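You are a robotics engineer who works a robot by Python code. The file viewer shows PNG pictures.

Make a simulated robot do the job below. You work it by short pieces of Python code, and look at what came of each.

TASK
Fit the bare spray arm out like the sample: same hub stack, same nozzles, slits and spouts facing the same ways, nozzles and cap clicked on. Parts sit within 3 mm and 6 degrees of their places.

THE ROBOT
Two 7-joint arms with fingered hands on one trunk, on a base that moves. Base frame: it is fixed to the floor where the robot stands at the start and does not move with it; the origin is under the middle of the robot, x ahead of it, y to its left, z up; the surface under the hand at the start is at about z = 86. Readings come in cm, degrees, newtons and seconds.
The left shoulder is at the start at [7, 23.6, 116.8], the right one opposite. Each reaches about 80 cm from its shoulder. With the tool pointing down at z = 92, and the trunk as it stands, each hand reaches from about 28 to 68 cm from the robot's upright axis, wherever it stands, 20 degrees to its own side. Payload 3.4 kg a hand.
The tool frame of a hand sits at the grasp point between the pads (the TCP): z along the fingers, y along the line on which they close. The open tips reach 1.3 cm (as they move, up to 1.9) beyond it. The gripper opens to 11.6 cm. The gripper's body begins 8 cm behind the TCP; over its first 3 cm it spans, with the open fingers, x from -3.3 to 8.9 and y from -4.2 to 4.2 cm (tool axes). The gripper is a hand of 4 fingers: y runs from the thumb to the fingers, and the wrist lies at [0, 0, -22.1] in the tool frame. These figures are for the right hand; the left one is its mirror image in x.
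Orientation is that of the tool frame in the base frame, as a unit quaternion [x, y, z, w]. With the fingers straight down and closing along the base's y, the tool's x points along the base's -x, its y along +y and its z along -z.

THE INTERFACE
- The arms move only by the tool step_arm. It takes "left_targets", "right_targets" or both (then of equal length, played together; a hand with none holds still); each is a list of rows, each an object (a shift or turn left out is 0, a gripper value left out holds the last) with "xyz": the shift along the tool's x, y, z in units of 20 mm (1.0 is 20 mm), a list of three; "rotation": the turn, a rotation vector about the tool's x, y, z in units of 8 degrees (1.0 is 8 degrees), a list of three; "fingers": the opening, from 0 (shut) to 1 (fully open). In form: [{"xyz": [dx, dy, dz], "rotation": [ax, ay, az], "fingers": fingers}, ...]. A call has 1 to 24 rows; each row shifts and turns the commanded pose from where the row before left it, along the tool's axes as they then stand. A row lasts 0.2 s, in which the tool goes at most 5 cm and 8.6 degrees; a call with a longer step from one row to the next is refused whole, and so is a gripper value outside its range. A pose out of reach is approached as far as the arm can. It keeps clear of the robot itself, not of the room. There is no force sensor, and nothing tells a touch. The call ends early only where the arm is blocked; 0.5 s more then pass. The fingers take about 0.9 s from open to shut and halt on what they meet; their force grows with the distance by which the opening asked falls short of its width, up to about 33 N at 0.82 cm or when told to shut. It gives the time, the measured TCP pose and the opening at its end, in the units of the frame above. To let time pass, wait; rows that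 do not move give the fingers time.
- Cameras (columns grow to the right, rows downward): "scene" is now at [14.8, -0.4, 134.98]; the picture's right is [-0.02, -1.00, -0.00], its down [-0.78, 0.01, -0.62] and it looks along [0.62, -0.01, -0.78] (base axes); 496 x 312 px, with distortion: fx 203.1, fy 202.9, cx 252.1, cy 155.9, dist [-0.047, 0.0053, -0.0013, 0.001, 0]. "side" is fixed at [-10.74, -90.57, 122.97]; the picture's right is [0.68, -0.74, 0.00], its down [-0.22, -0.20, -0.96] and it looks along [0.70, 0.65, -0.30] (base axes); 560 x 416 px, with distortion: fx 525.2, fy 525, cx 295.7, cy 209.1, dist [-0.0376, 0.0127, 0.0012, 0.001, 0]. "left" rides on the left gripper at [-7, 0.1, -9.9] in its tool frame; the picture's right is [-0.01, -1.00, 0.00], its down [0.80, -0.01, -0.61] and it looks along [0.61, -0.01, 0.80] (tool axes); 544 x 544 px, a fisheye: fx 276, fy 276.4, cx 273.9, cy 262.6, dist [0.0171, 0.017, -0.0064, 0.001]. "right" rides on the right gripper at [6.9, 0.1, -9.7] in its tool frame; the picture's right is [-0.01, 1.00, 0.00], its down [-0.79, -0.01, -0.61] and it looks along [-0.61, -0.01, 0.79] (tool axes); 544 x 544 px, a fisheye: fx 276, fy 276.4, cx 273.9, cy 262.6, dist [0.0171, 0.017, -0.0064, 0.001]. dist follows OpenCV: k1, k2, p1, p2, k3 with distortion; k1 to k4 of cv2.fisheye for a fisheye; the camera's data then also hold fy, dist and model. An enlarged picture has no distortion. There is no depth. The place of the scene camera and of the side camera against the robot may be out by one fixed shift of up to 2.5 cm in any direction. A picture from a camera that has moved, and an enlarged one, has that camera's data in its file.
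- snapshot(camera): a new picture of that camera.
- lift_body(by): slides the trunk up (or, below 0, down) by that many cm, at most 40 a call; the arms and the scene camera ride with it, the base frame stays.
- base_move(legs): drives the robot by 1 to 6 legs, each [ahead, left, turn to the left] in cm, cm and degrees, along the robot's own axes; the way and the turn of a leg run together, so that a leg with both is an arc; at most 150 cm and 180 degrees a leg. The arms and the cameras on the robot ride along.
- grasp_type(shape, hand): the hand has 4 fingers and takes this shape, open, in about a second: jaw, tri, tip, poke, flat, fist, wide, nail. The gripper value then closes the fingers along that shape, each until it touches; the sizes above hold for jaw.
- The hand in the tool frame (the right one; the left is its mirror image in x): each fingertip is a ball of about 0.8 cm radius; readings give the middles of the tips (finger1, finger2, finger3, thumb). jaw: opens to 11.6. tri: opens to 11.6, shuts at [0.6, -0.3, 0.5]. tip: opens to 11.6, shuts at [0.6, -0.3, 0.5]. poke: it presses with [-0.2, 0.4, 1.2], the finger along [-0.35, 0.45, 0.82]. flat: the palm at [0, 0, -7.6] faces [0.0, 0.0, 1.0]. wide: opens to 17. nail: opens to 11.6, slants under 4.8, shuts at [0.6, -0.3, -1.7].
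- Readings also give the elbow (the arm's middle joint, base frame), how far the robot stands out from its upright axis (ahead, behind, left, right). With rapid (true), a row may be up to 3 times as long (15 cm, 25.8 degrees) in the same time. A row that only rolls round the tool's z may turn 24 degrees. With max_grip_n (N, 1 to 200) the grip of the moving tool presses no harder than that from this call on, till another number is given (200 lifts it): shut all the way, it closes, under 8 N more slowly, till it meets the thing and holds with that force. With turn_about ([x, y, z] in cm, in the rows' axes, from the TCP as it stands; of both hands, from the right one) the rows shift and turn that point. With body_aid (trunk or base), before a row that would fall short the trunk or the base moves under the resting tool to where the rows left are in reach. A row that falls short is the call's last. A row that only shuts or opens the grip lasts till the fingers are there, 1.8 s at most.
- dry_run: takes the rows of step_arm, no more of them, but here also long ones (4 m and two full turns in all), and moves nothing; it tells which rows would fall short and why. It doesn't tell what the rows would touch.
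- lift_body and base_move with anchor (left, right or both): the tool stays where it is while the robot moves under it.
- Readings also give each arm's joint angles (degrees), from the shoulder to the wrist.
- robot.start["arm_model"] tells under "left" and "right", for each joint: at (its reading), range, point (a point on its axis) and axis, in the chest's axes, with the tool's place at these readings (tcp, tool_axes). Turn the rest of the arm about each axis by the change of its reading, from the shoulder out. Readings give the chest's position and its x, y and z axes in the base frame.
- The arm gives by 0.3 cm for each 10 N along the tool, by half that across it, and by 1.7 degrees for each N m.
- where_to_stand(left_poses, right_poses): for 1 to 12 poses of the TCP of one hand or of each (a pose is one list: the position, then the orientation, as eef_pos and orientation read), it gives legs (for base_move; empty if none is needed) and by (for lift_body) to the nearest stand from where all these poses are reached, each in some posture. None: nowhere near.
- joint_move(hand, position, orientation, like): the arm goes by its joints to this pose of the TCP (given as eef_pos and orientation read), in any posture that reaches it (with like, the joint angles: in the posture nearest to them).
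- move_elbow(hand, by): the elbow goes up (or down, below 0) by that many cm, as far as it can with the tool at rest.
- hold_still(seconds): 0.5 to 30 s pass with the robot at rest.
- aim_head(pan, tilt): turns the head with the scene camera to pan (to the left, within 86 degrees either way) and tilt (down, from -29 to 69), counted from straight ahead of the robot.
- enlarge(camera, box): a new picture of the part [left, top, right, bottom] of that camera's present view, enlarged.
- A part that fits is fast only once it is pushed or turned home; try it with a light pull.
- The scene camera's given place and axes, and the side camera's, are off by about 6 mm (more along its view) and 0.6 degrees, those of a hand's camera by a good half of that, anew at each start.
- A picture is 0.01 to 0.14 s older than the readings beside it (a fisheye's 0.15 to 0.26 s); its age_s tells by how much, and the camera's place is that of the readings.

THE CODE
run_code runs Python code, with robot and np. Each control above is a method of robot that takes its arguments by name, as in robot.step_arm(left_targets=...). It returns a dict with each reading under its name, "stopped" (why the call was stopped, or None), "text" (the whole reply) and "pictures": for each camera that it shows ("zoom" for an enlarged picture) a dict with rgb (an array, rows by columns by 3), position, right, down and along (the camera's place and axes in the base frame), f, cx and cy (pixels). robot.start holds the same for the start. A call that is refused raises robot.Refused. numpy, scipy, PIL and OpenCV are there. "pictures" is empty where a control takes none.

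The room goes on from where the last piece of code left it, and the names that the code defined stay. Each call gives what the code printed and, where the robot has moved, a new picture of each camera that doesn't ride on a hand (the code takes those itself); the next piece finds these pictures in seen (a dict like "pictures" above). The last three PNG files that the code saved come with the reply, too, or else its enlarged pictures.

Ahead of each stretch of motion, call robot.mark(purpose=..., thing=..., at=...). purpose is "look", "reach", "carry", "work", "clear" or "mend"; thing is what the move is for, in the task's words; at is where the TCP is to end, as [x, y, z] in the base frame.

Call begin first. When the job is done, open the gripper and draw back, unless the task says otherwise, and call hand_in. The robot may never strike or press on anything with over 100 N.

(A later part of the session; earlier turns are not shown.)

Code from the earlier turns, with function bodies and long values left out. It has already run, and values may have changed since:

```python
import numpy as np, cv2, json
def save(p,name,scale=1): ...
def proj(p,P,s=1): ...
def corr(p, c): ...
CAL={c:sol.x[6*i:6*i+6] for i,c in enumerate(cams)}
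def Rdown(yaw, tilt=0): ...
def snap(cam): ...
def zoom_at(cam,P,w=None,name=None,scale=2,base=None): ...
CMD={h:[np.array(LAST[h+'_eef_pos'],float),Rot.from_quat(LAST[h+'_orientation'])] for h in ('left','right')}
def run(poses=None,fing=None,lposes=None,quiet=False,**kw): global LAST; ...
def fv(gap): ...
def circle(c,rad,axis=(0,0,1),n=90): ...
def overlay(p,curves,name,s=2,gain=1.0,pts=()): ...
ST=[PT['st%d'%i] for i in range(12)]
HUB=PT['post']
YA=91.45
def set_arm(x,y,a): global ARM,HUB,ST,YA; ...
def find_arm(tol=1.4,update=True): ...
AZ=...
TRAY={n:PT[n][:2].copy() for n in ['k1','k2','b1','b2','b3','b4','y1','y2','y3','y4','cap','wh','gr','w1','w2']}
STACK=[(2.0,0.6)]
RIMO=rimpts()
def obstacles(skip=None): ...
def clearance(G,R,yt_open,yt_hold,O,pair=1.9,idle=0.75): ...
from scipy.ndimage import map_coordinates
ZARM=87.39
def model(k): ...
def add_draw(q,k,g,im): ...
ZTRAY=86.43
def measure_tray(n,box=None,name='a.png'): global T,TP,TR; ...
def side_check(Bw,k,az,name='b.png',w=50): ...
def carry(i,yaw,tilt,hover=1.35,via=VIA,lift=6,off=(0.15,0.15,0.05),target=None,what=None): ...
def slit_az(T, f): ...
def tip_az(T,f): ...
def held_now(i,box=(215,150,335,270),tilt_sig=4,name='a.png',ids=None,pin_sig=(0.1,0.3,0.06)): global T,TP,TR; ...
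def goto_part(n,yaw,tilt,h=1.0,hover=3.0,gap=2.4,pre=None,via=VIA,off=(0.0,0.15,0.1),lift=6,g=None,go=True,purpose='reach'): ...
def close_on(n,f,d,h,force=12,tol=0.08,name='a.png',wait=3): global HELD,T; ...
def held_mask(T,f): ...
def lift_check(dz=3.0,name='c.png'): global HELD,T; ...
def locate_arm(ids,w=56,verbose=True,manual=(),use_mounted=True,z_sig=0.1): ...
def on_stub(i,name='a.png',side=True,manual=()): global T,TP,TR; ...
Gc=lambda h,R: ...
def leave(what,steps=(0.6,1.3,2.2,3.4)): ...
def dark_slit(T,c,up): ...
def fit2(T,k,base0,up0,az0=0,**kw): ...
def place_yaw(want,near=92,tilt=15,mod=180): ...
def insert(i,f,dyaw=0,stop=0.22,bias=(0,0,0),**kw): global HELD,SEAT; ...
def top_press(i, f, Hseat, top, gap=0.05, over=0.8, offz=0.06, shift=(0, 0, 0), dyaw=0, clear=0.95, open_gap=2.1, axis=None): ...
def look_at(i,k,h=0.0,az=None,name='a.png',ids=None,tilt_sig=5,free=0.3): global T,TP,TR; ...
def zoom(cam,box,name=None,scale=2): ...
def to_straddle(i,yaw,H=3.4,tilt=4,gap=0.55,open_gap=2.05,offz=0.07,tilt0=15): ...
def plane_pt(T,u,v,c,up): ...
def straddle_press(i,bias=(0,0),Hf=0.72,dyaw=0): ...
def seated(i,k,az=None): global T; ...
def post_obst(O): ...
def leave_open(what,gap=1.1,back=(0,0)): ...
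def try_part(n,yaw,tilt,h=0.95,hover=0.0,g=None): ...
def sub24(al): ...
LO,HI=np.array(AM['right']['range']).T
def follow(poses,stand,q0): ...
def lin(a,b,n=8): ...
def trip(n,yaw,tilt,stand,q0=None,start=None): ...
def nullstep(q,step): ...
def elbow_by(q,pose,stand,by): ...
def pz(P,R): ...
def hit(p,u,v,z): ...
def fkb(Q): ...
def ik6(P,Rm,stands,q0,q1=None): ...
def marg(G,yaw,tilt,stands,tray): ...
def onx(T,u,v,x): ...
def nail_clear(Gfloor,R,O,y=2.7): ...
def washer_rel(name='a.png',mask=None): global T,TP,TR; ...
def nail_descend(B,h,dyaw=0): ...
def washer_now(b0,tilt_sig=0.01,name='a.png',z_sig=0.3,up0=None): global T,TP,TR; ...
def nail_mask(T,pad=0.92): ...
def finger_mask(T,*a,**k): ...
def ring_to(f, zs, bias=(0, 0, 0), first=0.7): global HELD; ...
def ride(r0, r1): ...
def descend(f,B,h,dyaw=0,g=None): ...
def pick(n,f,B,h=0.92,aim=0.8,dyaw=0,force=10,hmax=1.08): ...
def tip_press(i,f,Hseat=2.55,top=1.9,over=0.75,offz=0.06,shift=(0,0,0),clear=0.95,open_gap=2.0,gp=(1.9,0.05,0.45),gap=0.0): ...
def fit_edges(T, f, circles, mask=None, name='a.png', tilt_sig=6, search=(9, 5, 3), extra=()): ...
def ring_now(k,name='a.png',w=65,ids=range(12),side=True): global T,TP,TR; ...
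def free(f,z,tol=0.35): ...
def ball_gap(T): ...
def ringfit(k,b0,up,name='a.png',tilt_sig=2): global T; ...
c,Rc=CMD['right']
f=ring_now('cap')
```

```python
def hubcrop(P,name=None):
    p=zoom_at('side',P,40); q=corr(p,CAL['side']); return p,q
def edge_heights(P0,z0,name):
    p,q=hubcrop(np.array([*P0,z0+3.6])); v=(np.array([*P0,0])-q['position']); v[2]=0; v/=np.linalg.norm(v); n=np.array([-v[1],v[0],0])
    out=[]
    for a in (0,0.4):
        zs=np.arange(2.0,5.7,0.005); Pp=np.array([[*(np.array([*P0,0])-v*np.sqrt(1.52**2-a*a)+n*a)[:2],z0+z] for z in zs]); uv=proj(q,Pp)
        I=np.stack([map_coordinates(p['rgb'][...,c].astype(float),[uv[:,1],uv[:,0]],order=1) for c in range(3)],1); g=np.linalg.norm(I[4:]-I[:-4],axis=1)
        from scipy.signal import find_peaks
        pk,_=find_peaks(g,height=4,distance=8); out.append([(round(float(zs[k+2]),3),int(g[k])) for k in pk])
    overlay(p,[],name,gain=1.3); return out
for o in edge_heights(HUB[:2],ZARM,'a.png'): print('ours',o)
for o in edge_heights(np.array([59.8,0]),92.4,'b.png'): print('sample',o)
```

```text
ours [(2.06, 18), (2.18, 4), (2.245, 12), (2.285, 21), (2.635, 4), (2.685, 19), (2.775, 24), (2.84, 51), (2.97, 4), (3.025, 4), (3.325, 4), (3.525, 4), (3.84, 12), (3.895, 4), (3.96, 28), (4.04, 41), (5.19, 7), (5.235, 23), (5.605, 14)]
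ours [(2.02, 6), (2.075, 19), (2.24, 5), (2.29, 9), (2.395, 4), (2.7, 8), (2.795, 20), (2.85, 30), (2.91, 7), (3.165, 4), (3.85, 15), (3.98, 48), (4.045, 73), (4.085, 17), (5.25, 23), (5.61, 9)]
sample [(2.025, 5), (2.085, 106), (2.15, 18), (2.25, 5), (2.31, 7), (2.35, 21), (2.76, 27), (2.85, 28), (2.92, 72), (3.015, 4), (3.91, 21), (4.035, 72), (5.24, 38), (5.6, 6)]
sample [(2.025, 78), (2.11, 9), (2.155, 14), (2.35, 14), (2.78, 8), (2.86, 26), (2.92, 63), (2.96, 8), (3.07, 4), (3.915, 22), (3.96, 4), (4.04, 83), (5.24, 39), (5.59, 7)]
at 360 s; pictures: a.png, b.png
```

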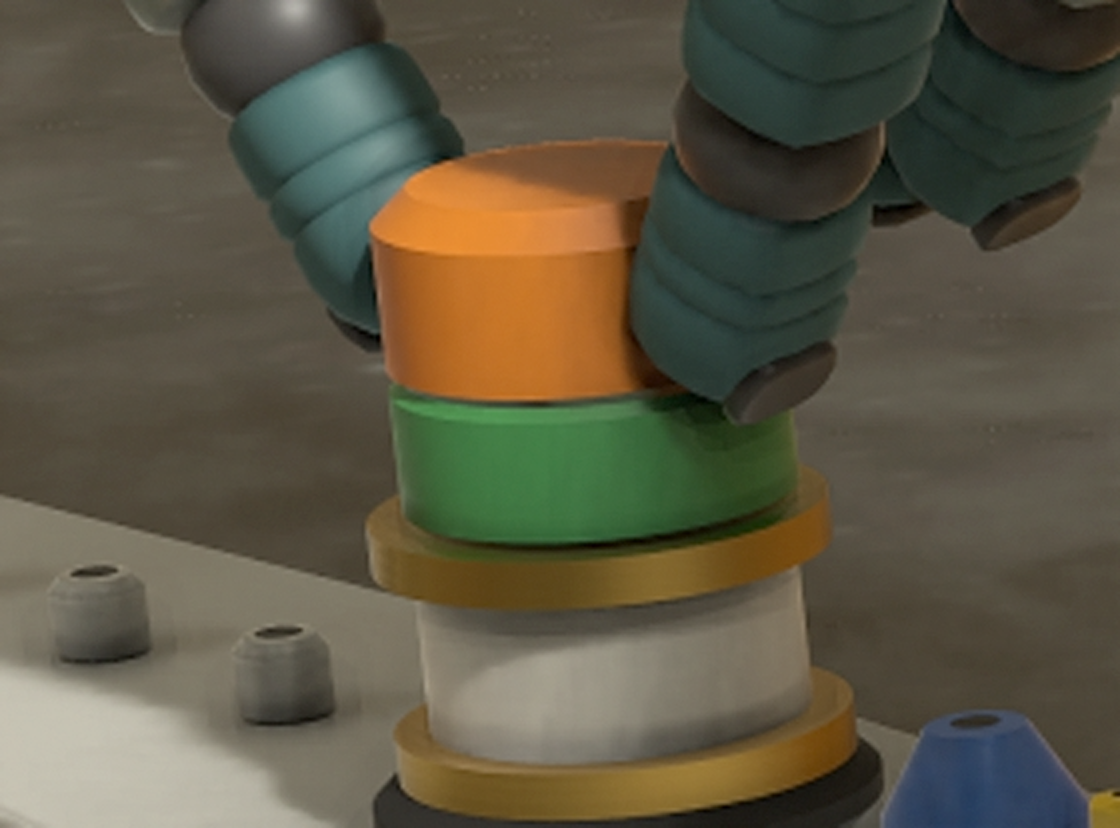

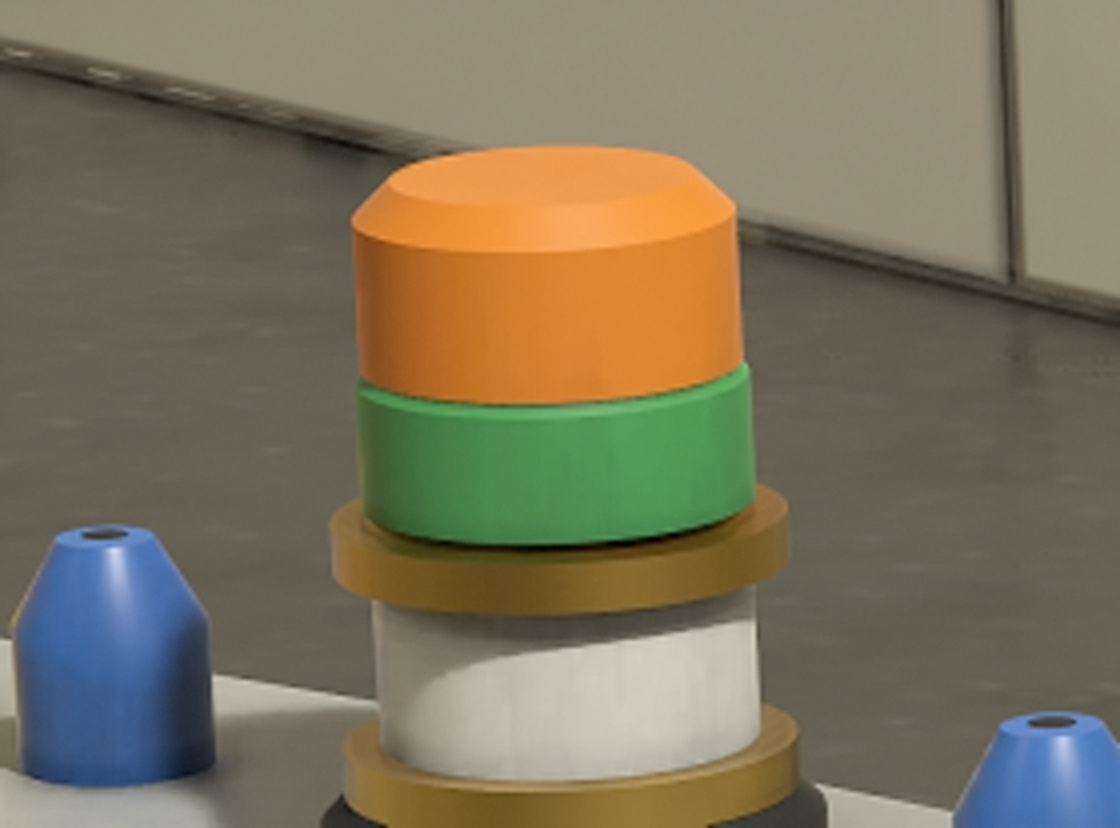

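```python
HELD=f; c,Rc=CMD['right']
run([(c+[0,0,-z],Rc) for z in (0.17,0.34,0.48)],max_grip_n=22)
f=ring_now('cap',side=False); print(f['b'])
for o in edge_heights(HUB[:2],ZARM,'b.png'): print('ours',o)
```

```text
t 360.9 stopped None pos [45.72, 17.57, 92.64] err [-0.04  0.26  0.97] yaw,lean (np.float64(12.41), array([5.5 , 1.29])) gap 1.85 q [76.5, -1.4, -82.8, 60.5, 68.9, -89.0, -5.7] elbow [44.53, -13.7, 115.78] chest z 121.51
  tips [[1.83, 1.98, 0.44], [-1.97, 0.22, 0.17], [-1.87, -0.78, 0.29], [1.82, -1.84, 0.41]]
marks [(0, 0.79, 0.36), (1, 0.86, 0.35), (2, 0.9, 0.31), (3, 0.92, 0.29), (4, 0.95, 0.25), (5, 0.96, 0.26), (6, 'b', 0.68)] used [(1, 0.002), (2, 0.003), (3, 0.002), (4, 0.002), (5, 0.001), (6, 0.01)] dpose [ 0.081  0.007 -0.081  0.161  0.012  0.124]
edges: base [1.875 0.093 0.974] change [-0.025 -0.015  0.158  0.418 -0.345] n [(44, 0.0), (33, 0.0), (37, -0.0), (100, -0.0)] err 0.09
base - post top [ 0.02   0.002 -0.889] lean [-0.055 -0.089] TP-CMD [0.089 0.256 0.895]
[1.875 0.093 0.974]
ours [(2.06, 19), (2.185, 4), (2.235, 10), (2.285, 20), (2.685, 20), (2.775, 24), (2.84, 52), (2.94, 4), (3.83, 11), (3.895, 5), (3.96, 31), (4.03, 41), (5.19, 5), (5.235, 22), (5.605, 11)]
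ours [(2.02, 5), (2.07, 18), (2.12, 4), (2.24, 5), (2.29, 8), (2.71, 9), (2.78, 19), (2.845, 31), (2.9, 4), (2.945, 4), (3.85, 17), (3.98, 50), (4.045, 73), (4.085, 15), (5.26, 18), (5.61, 7)]
at 361 s; pictures: scene, side, a.png, b.png
```

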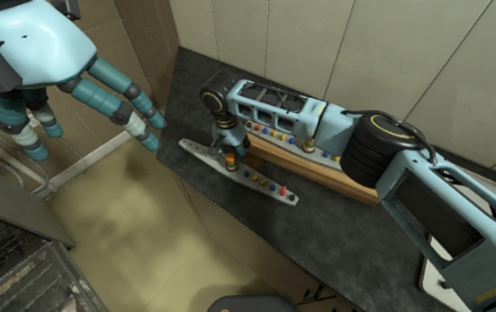

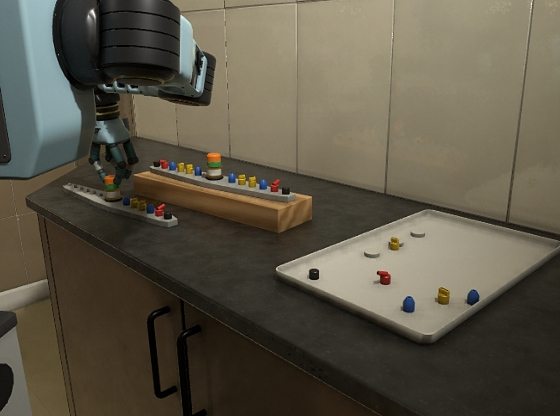

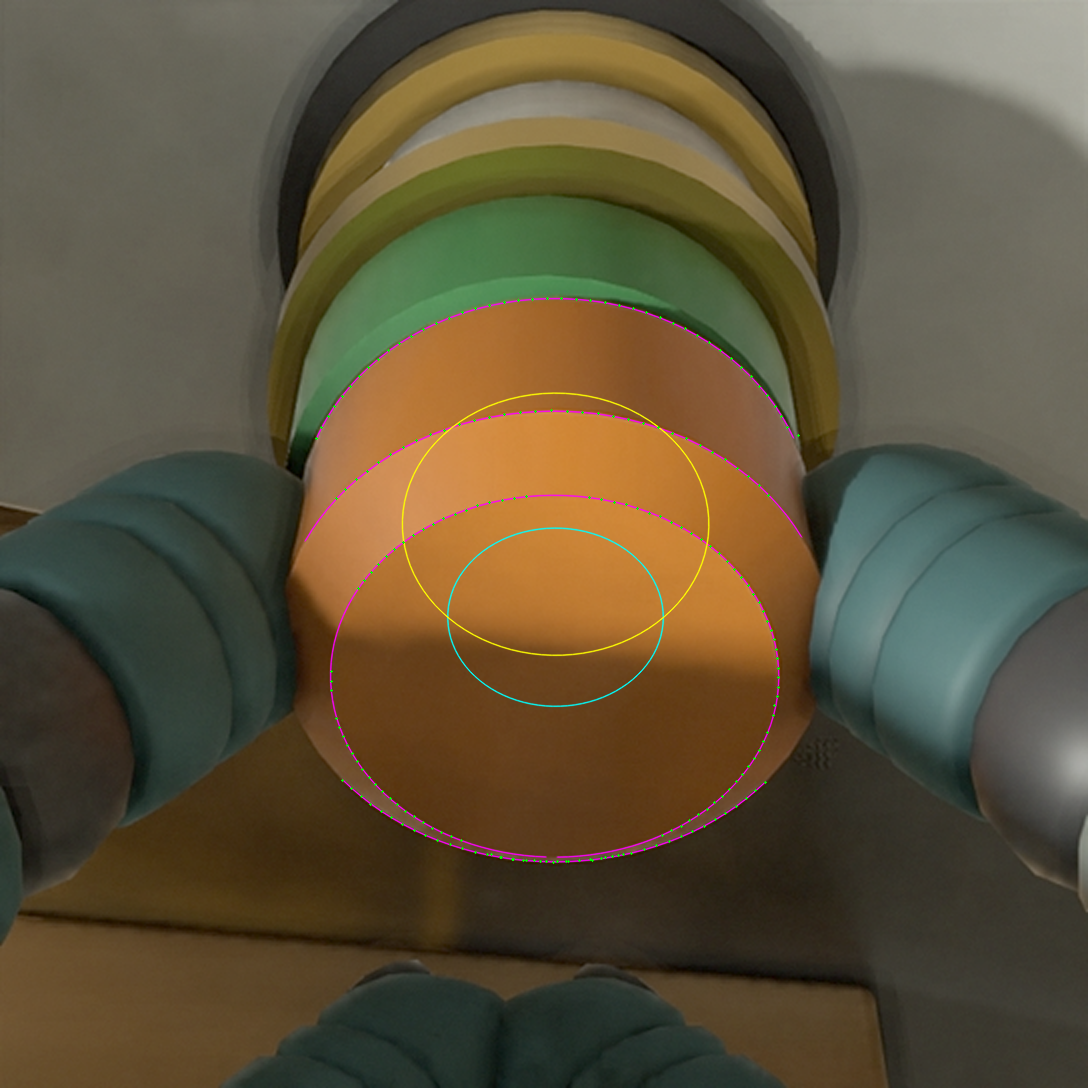

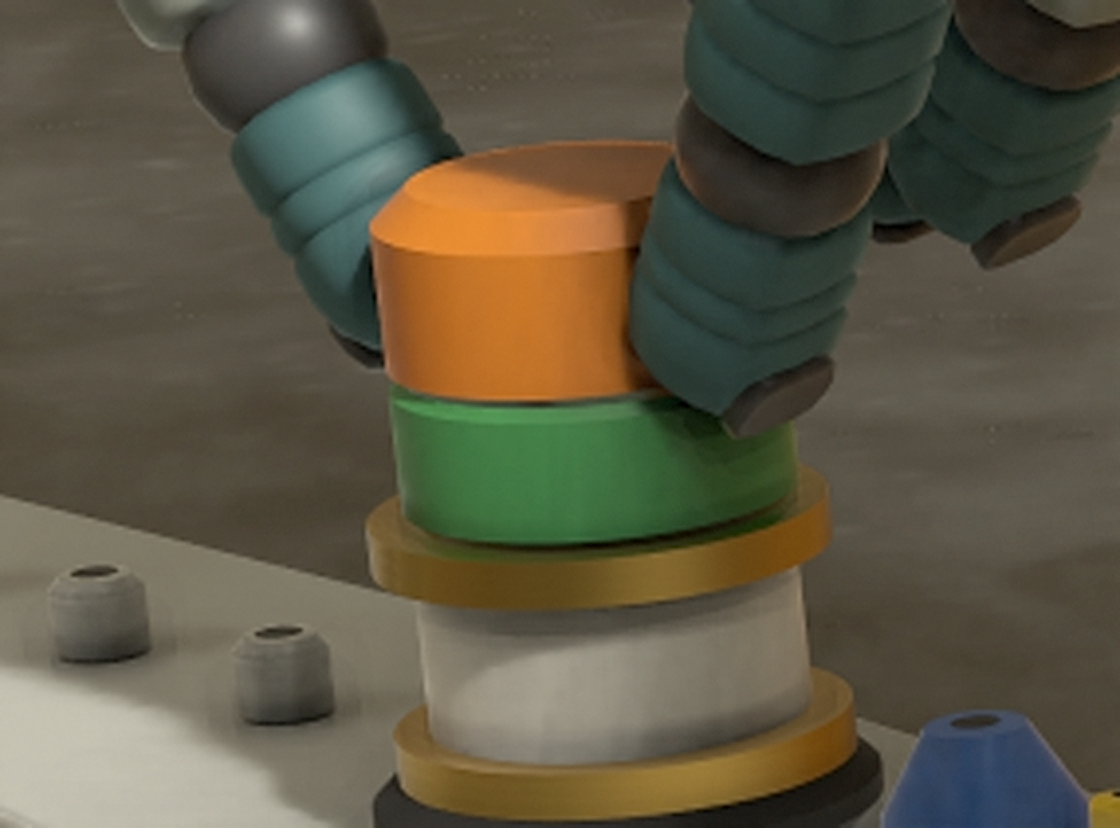

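```python
HELD=f; c,Rc=CMD['right']
robot.mark(purpose='work',thing='orange cap, light pull to check the click',at=[float(x) for x in c+[0,0,1.15]])
run([(c+[0,0,z],Rc) for z in (0.4,0.8,1.05,1.2)],max_grip_n=14)
f=ring_now('cap',side=False); print(f['b'])
for o in edge_heights(HUB[:2],ZARM,'b.png'): print('ours',o)
```

```text
t 362.3 stopped None pos [45.73, 17.55, 92.97] err [-0.03  0.24  0.1 ] yaw,lean (np.float64(12.2), array([6.09, 1.11])) gap 1.77 q [76.8, -1.0, -82.7, 61.8, 68.6, -89.8, -4.9] elbow [44.37, -13.67, 115.8] chest z 121.67
  tips [[1.85, 2.08, 0.4], [-1.97, 0.22, 0.17], [-1.87, -0.78, 0.29], [1.95, -1.8, 0.36]]
marks [(0, 0.77, 0.39), (1, 0.84, 0.35), (2, 0.88, 0.34), (3, 0.91, 0.29), (4, 0.94, 0.25), (5, 0.95, 0.27), (6, 'b', 0.73)] used [(1, 0.001), (2, 0.002), (3, 0.002), (4, 0.001), (5, 0.001), (6, 0.003)] dpose [ 0.09   0.073 -0.088  0.079  0.005 -0.678]
edges: base [1.932 0.17  1.234] change [ 0.032 -0.076 -0.264 -0.157 -0.435] n [(44, 0.0), (36, 0.0), (37, 0.0), (97, -0.0)] err 0.08
base - post top [ 0.009  0.002 -0.873] lean [-0.111  0.04 ] TP-CMD [ 0.11   0.214 -0.009]
[1.932 0.17  1.234]
ours [(2.025, 26), (2.065, 14), (2.13, 7), (2.235, 5), (2.315, 19), (2.55, 4), (2.715, 17), (2.79, 20), (2.87, 38), (2.955, 4), (3.86, 23), (3.99, 38), (4.06, 57), (5.22, 11), (5.26, 40), (5.305, 8), (5.62, 10)]
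ours [(2.085, 13), (2.14, 4), (2.31, 10), (2.71, 12), (2.8, 22), (2.865, 50), (3.865, 13), (4.0, 27), (4.08, 56), (4.415, 4), (5.265, 18), (5.645, 7)]
at 363 s; pictures: scene, side, a.png, b.png
```

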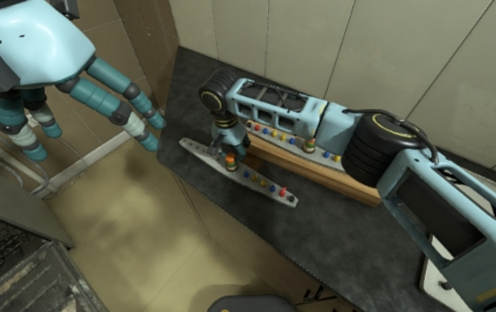

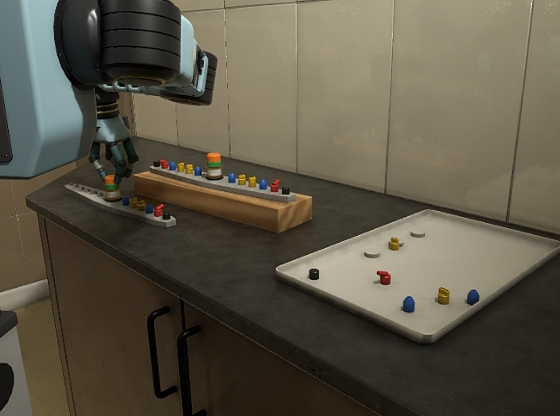

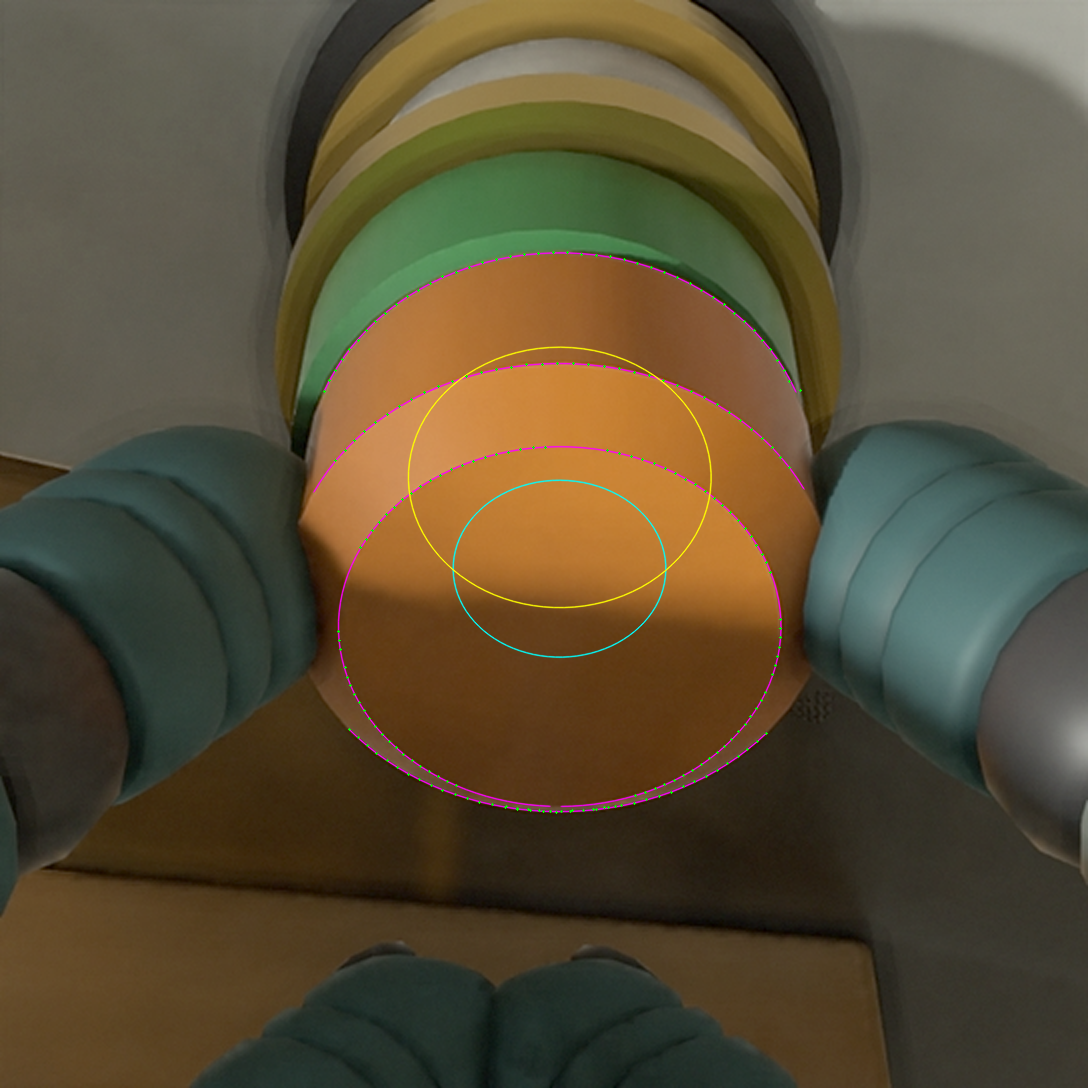

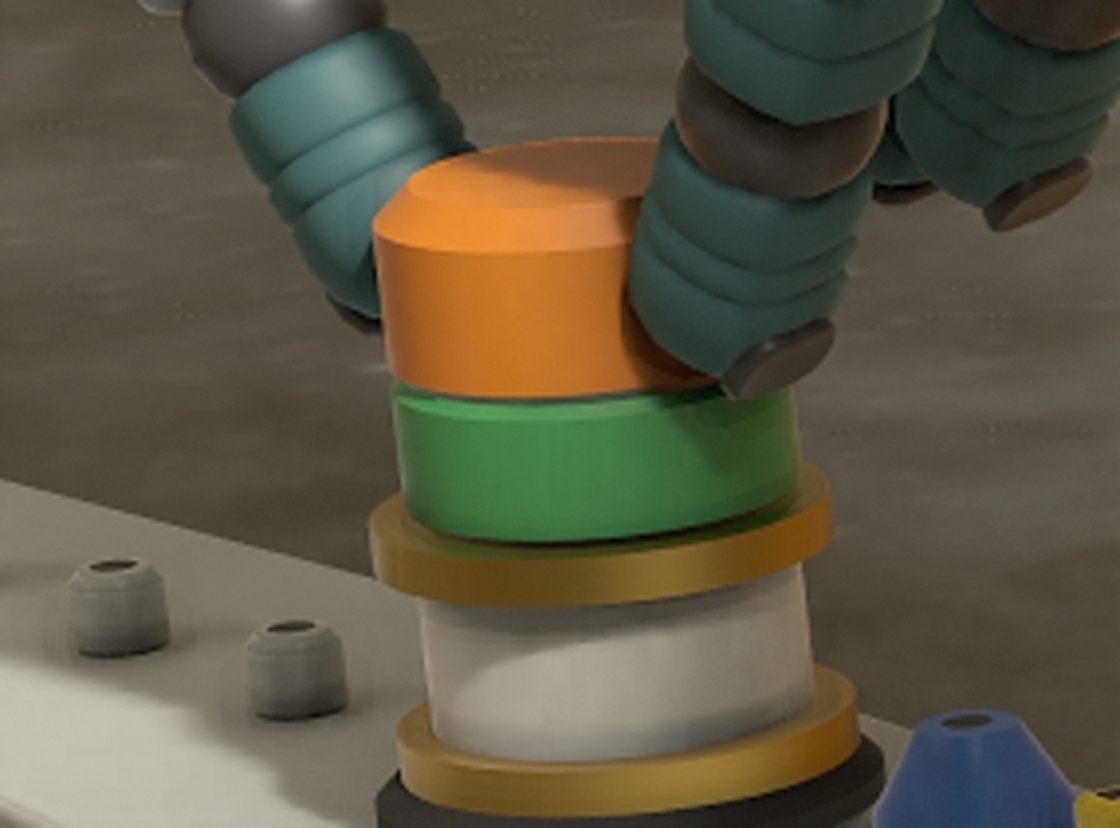

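```python
STACK.append((1.5,1.5))
print(np.round(ST,2),ARM,YA,HUB,AZ)
```

```text
[[43.2  37.67 88.11]
 [43.33 34.67 88.11]
 [43.46 31.67 88.11]
 [43.59 28.68 88.11]
 [43.72 25.68 88.11]
 [43.84 22.68 88.11]
 [44.31 11.89 88.11]
 [44.44  8.89 88.11]
 [44.57  5.9  88.11]
 [44.69  2.9  88.11]
 [44.82 -0.1  88.11]
 [44.95 -3.1  88.11]] [44.077 17.286  2.459] 92.45924698230817 [44.077 17.286 92.3  ] {'y1': np.float64(83.16918912653635), 'y2': np.float64(77.0560739500004), 'y3': np.float64(122.25080663265355), 'y4': 52.5, 'r1': np.float64(157.51684240041362), 'r2': np.float64(-138.19327727401273)}
at 363 s; pictures: none, as the robot has not moved
```

```python
print(LO,HI)
for n in TRAY:
    O=obstacles(n)
    print(n,[(yaw,clearance([*TRAY[n],ZTRAY+0.95],Rdown(yaw,15),2.0,1.45,O)[0]) for yaw in range(-45,136,15)])
O=[o for o in obstacles('b2') if o[5]!='y1']
for tilt in (6,15,25): print('b2 w/o y1',tilt,[(yaw,clearance([*TRAY['b2'],ZTRAY+0.95],Rdown(yaw,tilt),1.9,1.45,O)[0]) for yaw in list(range(-110,-75,5))+list(range(70,106,5))])
print([o[1].round(2) for o in RIMO if o[1][1]<-60 and abs(o[1][0]-53.8)<3][::4])
zs=zoom_at('side',np.array([52,-62,87.5]),80); q=corr(zs,CAL['side'])
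overlay(q,[(circle(np.array([*TRAY[n],ZTRAY]),0.8),(255,0,255)) for n in ('b1','b2','y1')]+[(np.array([[*o[1],88] for o in RIMO if o[1][1]<-62 and 46<o[1][0]<62]),(255,0,0))],'a.png',gain=1.2)
```

```text
[ -66.  -23. -147.    2. -164. -115. -172.] [170. 147. 147. 144. 164. 115. 172.]
k1 [(-45, 0.34), (-30, 0.8), (-15, 1.13), (0, 1.19), (15, 1.04), (30, 0.43), (45, 0.14), (60, -0.14), (75, -0.26), (90, -0.25), (105, -0.43), (120, -0.44), (135, -0.44)]
b1 [(-45, 0.32), (-30, 0.66), (-15, 0.62), (0, 0.21), (15, 0.35), (30, 0.75), (45, 1.47), (60, 1.17), (75, 1.06), (90, 1.11), (105, 0.94), (120, 0.33), (135, 0.06)]
b2 [(-45, -1.01), (-30, -0.94), (-15, -0.79), (0, -0.79), (15, -0.82), (30, -1.01), (45, -0.94), (60, -0.88), (75, -0.52), (90, -0.67), (105, -0.89), (120, -0.96), (135, -0.93)]
y1 [(-45, -0.77), (-30, -0.8), (-15, -0.59), (0, 0.25), (15, 0.44), (30, 0.19), (45, -0.08), (60, 0.2), (75, 0.82), (90, 1.45), (105, 0.88), (120, 0.22), (135, 0.32)]
y2 [(-45, -0.72), (-30, -0.65), (-15, -0.46), (0, -0.12), (15, 0.22), (30, 0.35), (45, 0.04), (60, -0.31), (75, -0.58), (90, -0.65), (105, -0.78), (120, -0.78), (135, -0.78)]
r1 [(-45, 3.56), (-30, 3.28), (-15, 3.31), (0, 3.69), (15, 3.43), (30, 3.77), (45, 4.6), (60, 4.52), (75, 4.39), (90, 4.53), (105, 4.15), (120, 3.43), (135, 3.23)]
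b2 w/o y1 6 [(-110, -0.48), (-105, -0.28), (-100, -0.08), (-95, 0.08), (-90, 0.03), (-85, -0.14), (-80, -0.34), (70, -0.6), (75, -0.41), (80, -0.2), (85, 0.0), (90, -0.06), (95, -0.27), (100, -0.46), (105, -0.66)]
b2 w/o y1 15 [(-110, -0.41), (-105, -0.25), (-100, -0.08), (-95, 0.08), (-90, 0.03), (-85, -0.13), (-80, -0.29), (70, -0.69), (75, -0.5), (80, -0.3), (85, -0.1), (90, -0.16), (95, -0.36), (100, -0.56), (105, -0.76)]
b2 w/o y1 25 [(-110, -0.41), (-105, -0.25), (-100, -0.08), (-95, 0.08), (-90, 0.03), (-85, -0.13), (-80, -0.29), (70, -0.78), (75, -0.61), (80, -0.42), (85, -0.27), (90, -0.32), (95, -0.46), (100, -0.66), (105, -0.84)]
[array([ 56.59, -65.16]), array([ 55.6, -65.1]), array([ 54.6 , -65.05]), array([ 53.6 , -64.99]), array([ 52.6 , -64.93]), array([ 51.6 , -64.87])]
at 363 s; pictures: a.png
```

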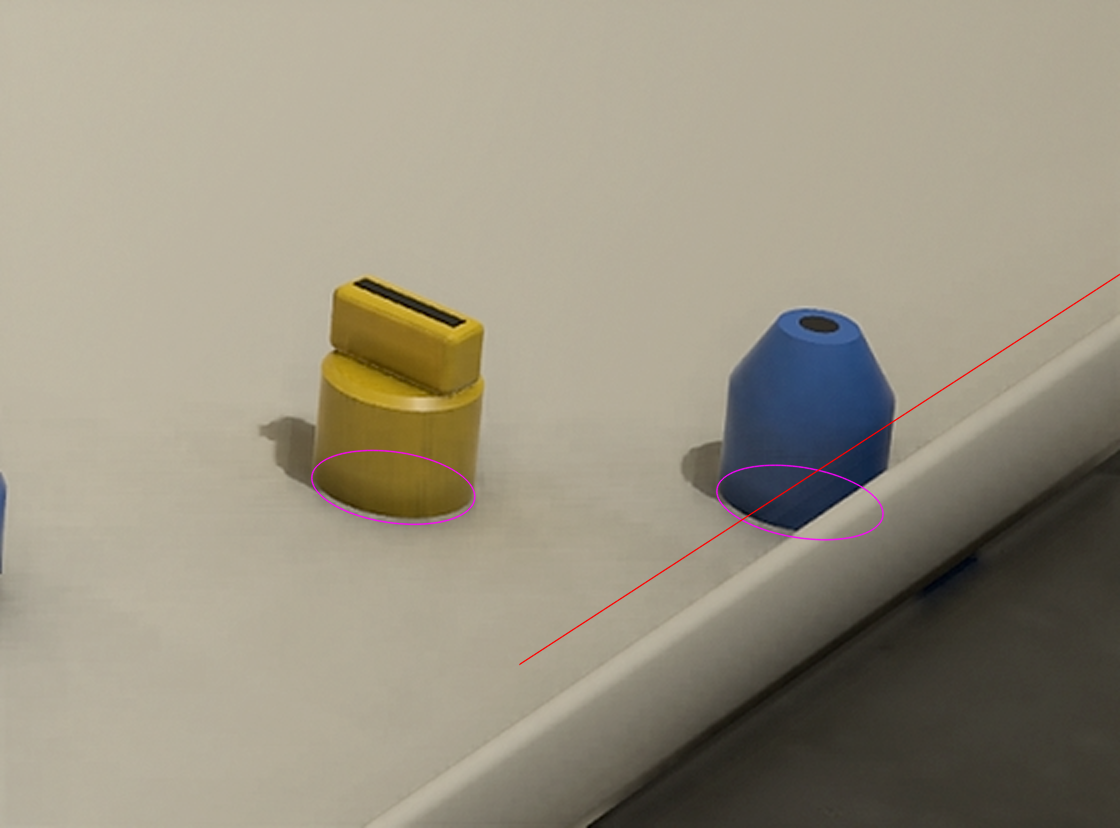

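```python
stands=np.array([[5.0+0.025*(y+27),y,h,z] for y in (-16.4,-12,-9,-6,-3,0,3) for h in (20,25,30,35,40) for z in (118,120,122,124,126)])
cur=np.array([[5.2,-16.42,35.5,121.7]]); S=np.r_[cur,stands]
tr=lambda n,y,t=15: marg([*TRAY[n],ZTRAY+0.95],y,t,S,True)[0]
st=lambda i,y,t=15,h=1.0: marg([*ST[i][:2],ZARM+h],y,t,S,False)[0]
M={'b2':tr('b2',87),'b2t6':tr('b2',87,6),'b1':tr('b1',50),'b1_90':tr('b1',90),'y1_10':tr('y1',10),'y1_85':tr('y1',85),'y2':tr('y2',25),'r1':tr('r1',-23),'k1':tr('k1',0),'k1_-30':tr('k1',-30),
   's5':st(5,50),'s4':st(4,110),'s4_2':st(4,2),'s4p':st(4,2,4),'s4p182':st(4,182,4),'s3':st(3,129),'s3_2':st(3,2),'s3p':st(3,2,4),'s3p182':st(3,182,4),'s2':st(2,50),'s2_92':st(2,92),'s1':st(1,2),'s1p':st(1,2,4),'s0':st(0,92),'s0_50':st(0,50),'s0p':st(0,92,4)}
print('current',{k:round(v[0]) for k,v in M.items()})
def best(keys,n=4):
    m=np.min([M[k] for k in keys],0); 
    for j in np.argsort(-m)[:n]: print(S[j],round(m[j],1),{k:round(M[k][j]) for k in keys})
best(['b2','y1_10','s5','s4','s4p']); print()
best(['b2','y1_85','s5','s4_2','s4p']); print()
best(['b1','y2','r1','k1','s3','s3p182','s2','s1','s1p','s0']); print()
best(['b2','y1_10','s5','s4','b1','y2','r1','s3','s3p182','s2','s1','s1p'])
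```

```text
current {'b2': 19, 'b2t6': 17, 'b1': -4, 'b1_90': 2, 'y1_10': 4, 'y1_85': 12, 'y2': 34, 'r1': 7, 'k1': -5, 'k1_-30': -6, 's5': 13, 's4': -20, 's4_2': -21, 's4p': -22, 's4p182': -22, 's3': -23, 's3_2': -23, 's3p': -24, 's3p182': -24, 's2': -24, 's2_92': -25, 's1': -29, 's1p': -29, 's0': -29, 's0_50': -28, 's0p': -34}
[  5.525  -6.     30.    122.   ] 15.5 {'b2': 21, 'y1_10': 16, 's5': 29, 's4': 26, 's4p': 15}
[  5.525  -6.     30.    120.   ] 14.8 {'b2': 23, 'y1_10': 15, 's5': 25, 's4': 26, 's4p': 15}
[  5.525  -6.     30.    124.   ] 14.7 {'b2': 16, 'y1_10': 18, 's5': 30, 's4': 25, 's4p': 15}
[  5.525  -6.     30.    118.   ] 12.6 {'b2': 24, 'y1_10': 14, 's5': 22, 's4': 25, 's4p': 13}

[  5.525  -6.     35.    122.   ] 16.9 {'b2': 17, 'y1_85': 21, 's5': 28, 's4_2': 17, 's4p': 19}
[  5.45  -9.    35.   122.  ] 16.0 {'b2': 27, 'y1_85': 18, 's5': 29, 's4_2': 16, 's4p': 16}
[  5.525  -6.     30.    122.   ] 15.5 {'b2': 21, 'y1_85': 27, 's5': 29, 's4_2': 16, 's4p': 15}
[  5.45  -9.    35.   124.  ] 15.1 {'b2': 22, 'y1_85': 19, 's5': 31, 's4_2': 16, 's4p': 15}

[  5.75   3.    25.   122.  ] 5.5 {'b1': 25, 'y2': 39, 'r1': 21, 'k1': 6, 's3': 30, 's3p182': 20, 's2': 23, 's1': 7, 's1p': 5, 's0': 9}
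[  5.75   3.    25.   120.  ] 4.8 {'b1': 23, 'y2': 40, 'r1': 20, 'k1': 5, 's3': 29, 's3p182': 16, 's2': 22, 's1': 7, 's1p': 6, 's0': 9}
[  5.75   3.    25.   124.  ] 4.3 {'b1': 26, 'y2': 37, 'r1': 22, 'k1': 8, 's3': 30, 's3p182': 22, 's2': 22, 's1': 6, 's1p': 4, 's0': 8}
[  5.75   3.    25.   118.  ] 3.6 {'b1': 22, 'y2': 41, 'r1': 19, 'k1': 4, 's3': 25, 's3p182': 13, 's2': 22, 's1': 6, 's1p': 5, 's0': 9}

[  5.525  -6.     40.    120.   ] -4.4 {'b2': 15, 'y1_10': 3, 's5': 25, 's4': 32, 'b1': -4, 'y2': 21, 'r1': -4, 's3': 30, 's3p182': 16, 's2': 25, 's1': 6, 's1p': 0}
[  5.525  -6.     40.    118.   ] -5.6 {'b2': 17, 'y1_10': 2, 's5': 21, 's4': 29, 'b1': -5, 'y2': 20, 'r1': -6, 's3': 26, 's3p182': 13, 's2': 22, 's1': 5, 's1p': -1}
[  5.6  -3.   35.  118. ] -20.1 {'b2': -20, 'y1_10': 11, 's5': 21, 's4': 28, 'b1': 3, 'y2': 27, 'r1': 2, 's3': 26, 's3p182': 13, 's2': 22, 's1': 6, 's1p': 3}
[  5.525  -6.     40.    122.   ] -20.1 {'b2': -4, 'y1_10': 5, 's5': 28, 's4': 36, 'b1': -2, 'y2': 22, 'r1': -3, 's3': 33, 's3p182': 20, 's2': 26, 's1': 5, 's1p': -20}
at 363 s; pictures: none, as the robot has not moved
```

```python
c,Rc=CMD['right']; c0=c+[0,0,-0.15]
robot.mark(purpose='clear',thing='orange cap',at=[float(x) for x in c+[0,0,3.5]])
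pre=([(c0,Rc),(c0,Rc),(c0+[0,0,0.1],Rc),(c0+[0,0,0.8],Rc),(c0+[0,0,1.9],Rc),(c0+[0,0,3.2],Rc)],[None,fv(3.8),None,None,None,None])
ok=goto_part('y1',85,15,h=0.95,hover=3.0,gap=2.4,pre=pre,lift=3,off=(0.1,0.2,0.1))
if ok:
    f,B=measure_tray('y1'); save(snap('right'),'b.png',2)
    find_arm()
    for o in edge_heights(HUB[:2],ZARM,'c.png'): print('ours',o)
```

```text
right hand would fall short: row 22, 23, 24 (row 22: joint 7 at its end (1 is at the shoulder); short by 1.7 cm and 2.0 degrees; another posture of the arm reaches the last pose; with body_aid the robot looks for a place from which the rows are in reach)
right fingertips at the last pose, as now bent (base frame): [[49.3, -60.5, 90.6], [51.5, -57.1, 91.8], [52.5, -57.1, 91.7], [53.2, -60.8, 90.6]]
at 363 s; pictures: scene, side
```

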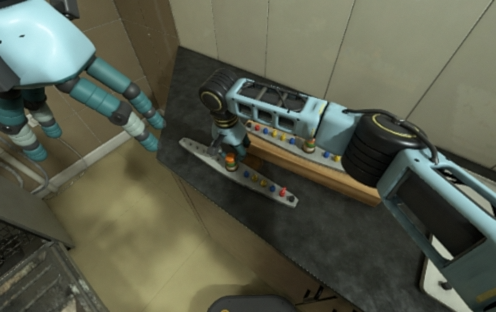

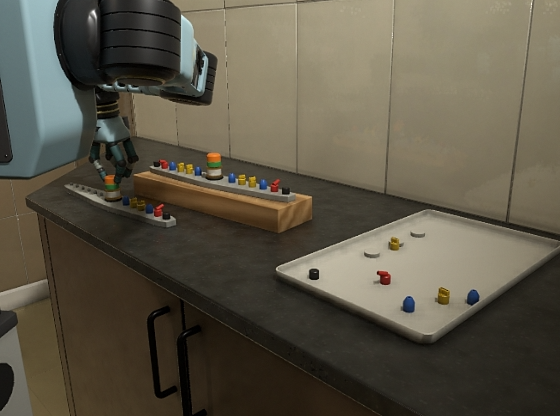

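```python
O=obstacles('y1')
print([(yaw,clearance([*TRAY['y1'],ZTRAY+0.95],Rdown(yaw,15),2.0,1.45,O)) for yaw in list(range(-130,-70,10))+[5,10,15,20,65,70,75,80]])
S=np.array([[5.2,-16.42,35.5,121.7],[5.5,-6,32,122],[5.5,-9,33,122]])
for n,yaws in (('y1',(10,70,75,80,85,-95)),('b2',(87,-93))):
    for y in yaws:
        for t in (8,15): print(n,y,t,[np.round(a) for a in marg([*TRAY[n],ZTRAY+0.95],y,t,S,True)])
for y in (70,75,78): print(y,goto_part('y1',y,15,h=0.95,hover=0.0,gap=2.4,pre=pre,lift=3,off=(0.1,0.2,0.1),go=False))
```

```text
[(-130, (-0.44, 'rim')), (-120, (-0.44, 'rim')), (-110, (-0.44, 'rim')), (-100, (-0.42, 'rim')), (-90, (-0.5, 'b2')), (-80, (-0.8, 'b2')), (5, (0.4, 'rim')), (10, (0.41, 'rim')), (15, (0.44, 'rim')), (20, (0.45, 'b2')), (65, (0.4, 'b2')), (70, (0.63, 'b2')), (75, (0.82, 'b2')), (80, (1.03, 'b2'))]
y1 10 8 [array([ 9., 18., 15.]), array([ -99., -119., -113.])]
y1 10 15 [array([ 4., 14., 10.]), array([-102., -123., -117.])]
y1 70 8 [array([11., 21., 17.]), array([-163., -182., -176.])]
y1 70 15 [array([10., 22., 18.]), array([-172., -190., -185.])]
y1 75 8 [array([11., 21., 17.]), array([-168., -187., -181.])]
y1 75 15 [array([11., 23., 18.]), array([-177., -195., -190.])]
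y1 80 8 [array([11., 21., 18.]), array([-173., -192., -186.])]
y1 80 15 [array([11., 23., 19.]), array([-182., -200., -194.])]
y1 85 8 [array([12., 21., 18.]), array([-178., -197., -191.])]
y1 85 15 [array([12., 24., 20.]), array([-186., -205., -199.])]
y1 -95 8 [array([12., 20., 17.]), array([12., -6., -1.])]
y1 -95 15 [array([13., 19., 16.]), array([20.,  2.,  7.])]
b2 87 8 [array([18., 29., 26.]), array([-186., -207., -200.])]
b2 87 15 [array([19., 20., 29.]), array([-194., -216., -208.])]
b2 -93 8 [array([17., 28., 24.]), array([  4., -16., -10.])]
b2 -93 15 [array([17., 26., 22.]), array([12., -7., -1.])]
ok 22
70 True
right hand would fall short: row 24 (row 24: joint 7 at its end (1 is at the shoulder); short by 1.1 cm and 0.0 degrees; another posture of the arm reaches the last pose; with body_aid the robot looks for a place from which the rows are in reach)
right fingertips at the last pose, as now bent (base frame): [[49.3, -60.1, 87.6], [52.1, -57.1, 88.8], [53.1, -57.4, 88.7], [53.1, -61.1, 87.6]]
75 False
right hand would fall short: row 23, 24 (row 23: joint 7 at its end (1 is at the shoulder); short by 1.7 cm and 0.0 degrees; another posture of the arm reaches the last pose; with body_aid the robot looks for a place from which the rows are in reach)
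right fingertips at the last pose, as now bent (base frame): [[49.3, -60.2, 87.6], [51.9, -57.1, 88.8], [52.9, -57.3, 88.7], [53.1, -61.0, 87.6]]
78 False
at 363 s; pictures: scene, side
```

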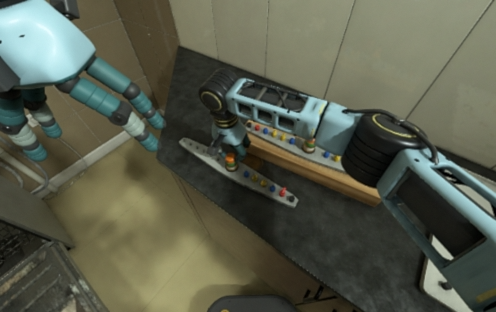

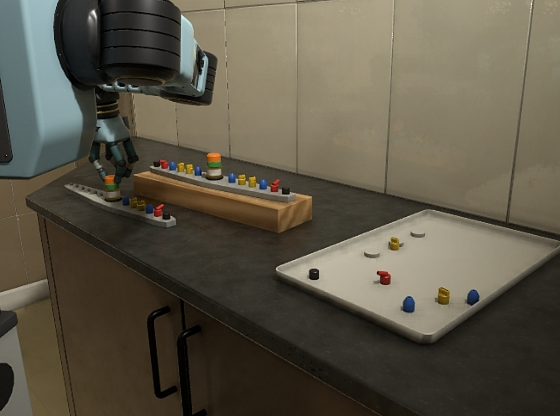

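```python
print(clearance([*TRAY['y1'],ZTRAY+0.95],Rdown(68,12),2.0,1.45,O), clearance([*ST[4][:2],ZARM+1.25],Rdown(-14,12),1.85,1.45,obstacles(4)))
robot.mark(purpose='clear',thing='orange cap',at=[float(x) for x in c+[0,0,3.5]])
ok=goto_part('y1',68,12,h=0.95,hover=3.0,gap=2.3,pre=pre,lift=3,off=(0.1,0.2,0.1))
if ok:
    f,B=measure_tray('y1'); save(snap('right'),'b.png',2)
    find_arm()
    for o in edge_heights(HUB[:2],ZARM,'c.png'): print('ours',o)
```

```text
(0.61, 'b2') (0.24, 'st5')
t 370.5 stopped None pos [52.15, -59.04, 91.48] err [0.24 0.16 0.24] yaw,lean (np.float64(68.13), array([ 4.48, 10.87])) gap 2.21 q [77.4, 136.7, -103.1, 100.7, 108.0, -63.4, -165.9] elbow [22.78, -59.08, 125.07] chest z 121.45
  tips [[1.89, 1.93, 0.59], [-1.82, 1.87, 0.53], [-1.82, -1.99, 0.5], [1.9, -1.96, 0.52]]
y base [2.574 0.219 4.516] shift [-0.081 -0.007 -0.082] tilt [0. 0.] az -167.3 n 141 med|e| 0.2
y1 at [ 51.411 -60.422  86.508] az 80.7 TP-CMD [0.291 0.178 0.221]
arm [44.138 17.311  1.477] from stubs [0, 1, 2, 3, 4, 5] median res 0.013
ours [(2.03, 16), (2.23, 8), (2.27, 29), (2.67, 19), (2.77, 28), (2.835, 86), (3.785, 6), (3.83, 25), (3.915, 14), (3.955, 72), (4.035, 61), (4.085, 10), (5.19, 7), (5.23, 32), (5.605, 11)]
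ours [(2.06, 15), (2.11, 4), (2.205, 4), (2.275, 11), (2.695, 10), (2.765, 25), (2.83, 46), (2.895, 5), (3.08, 4), (3.84, 24), (3.88, 7), (3.975, 55), (4.04, 79), (5.245, 26)]
at 371 s; pictures: scene, side, a.png, b.png, c.png
```

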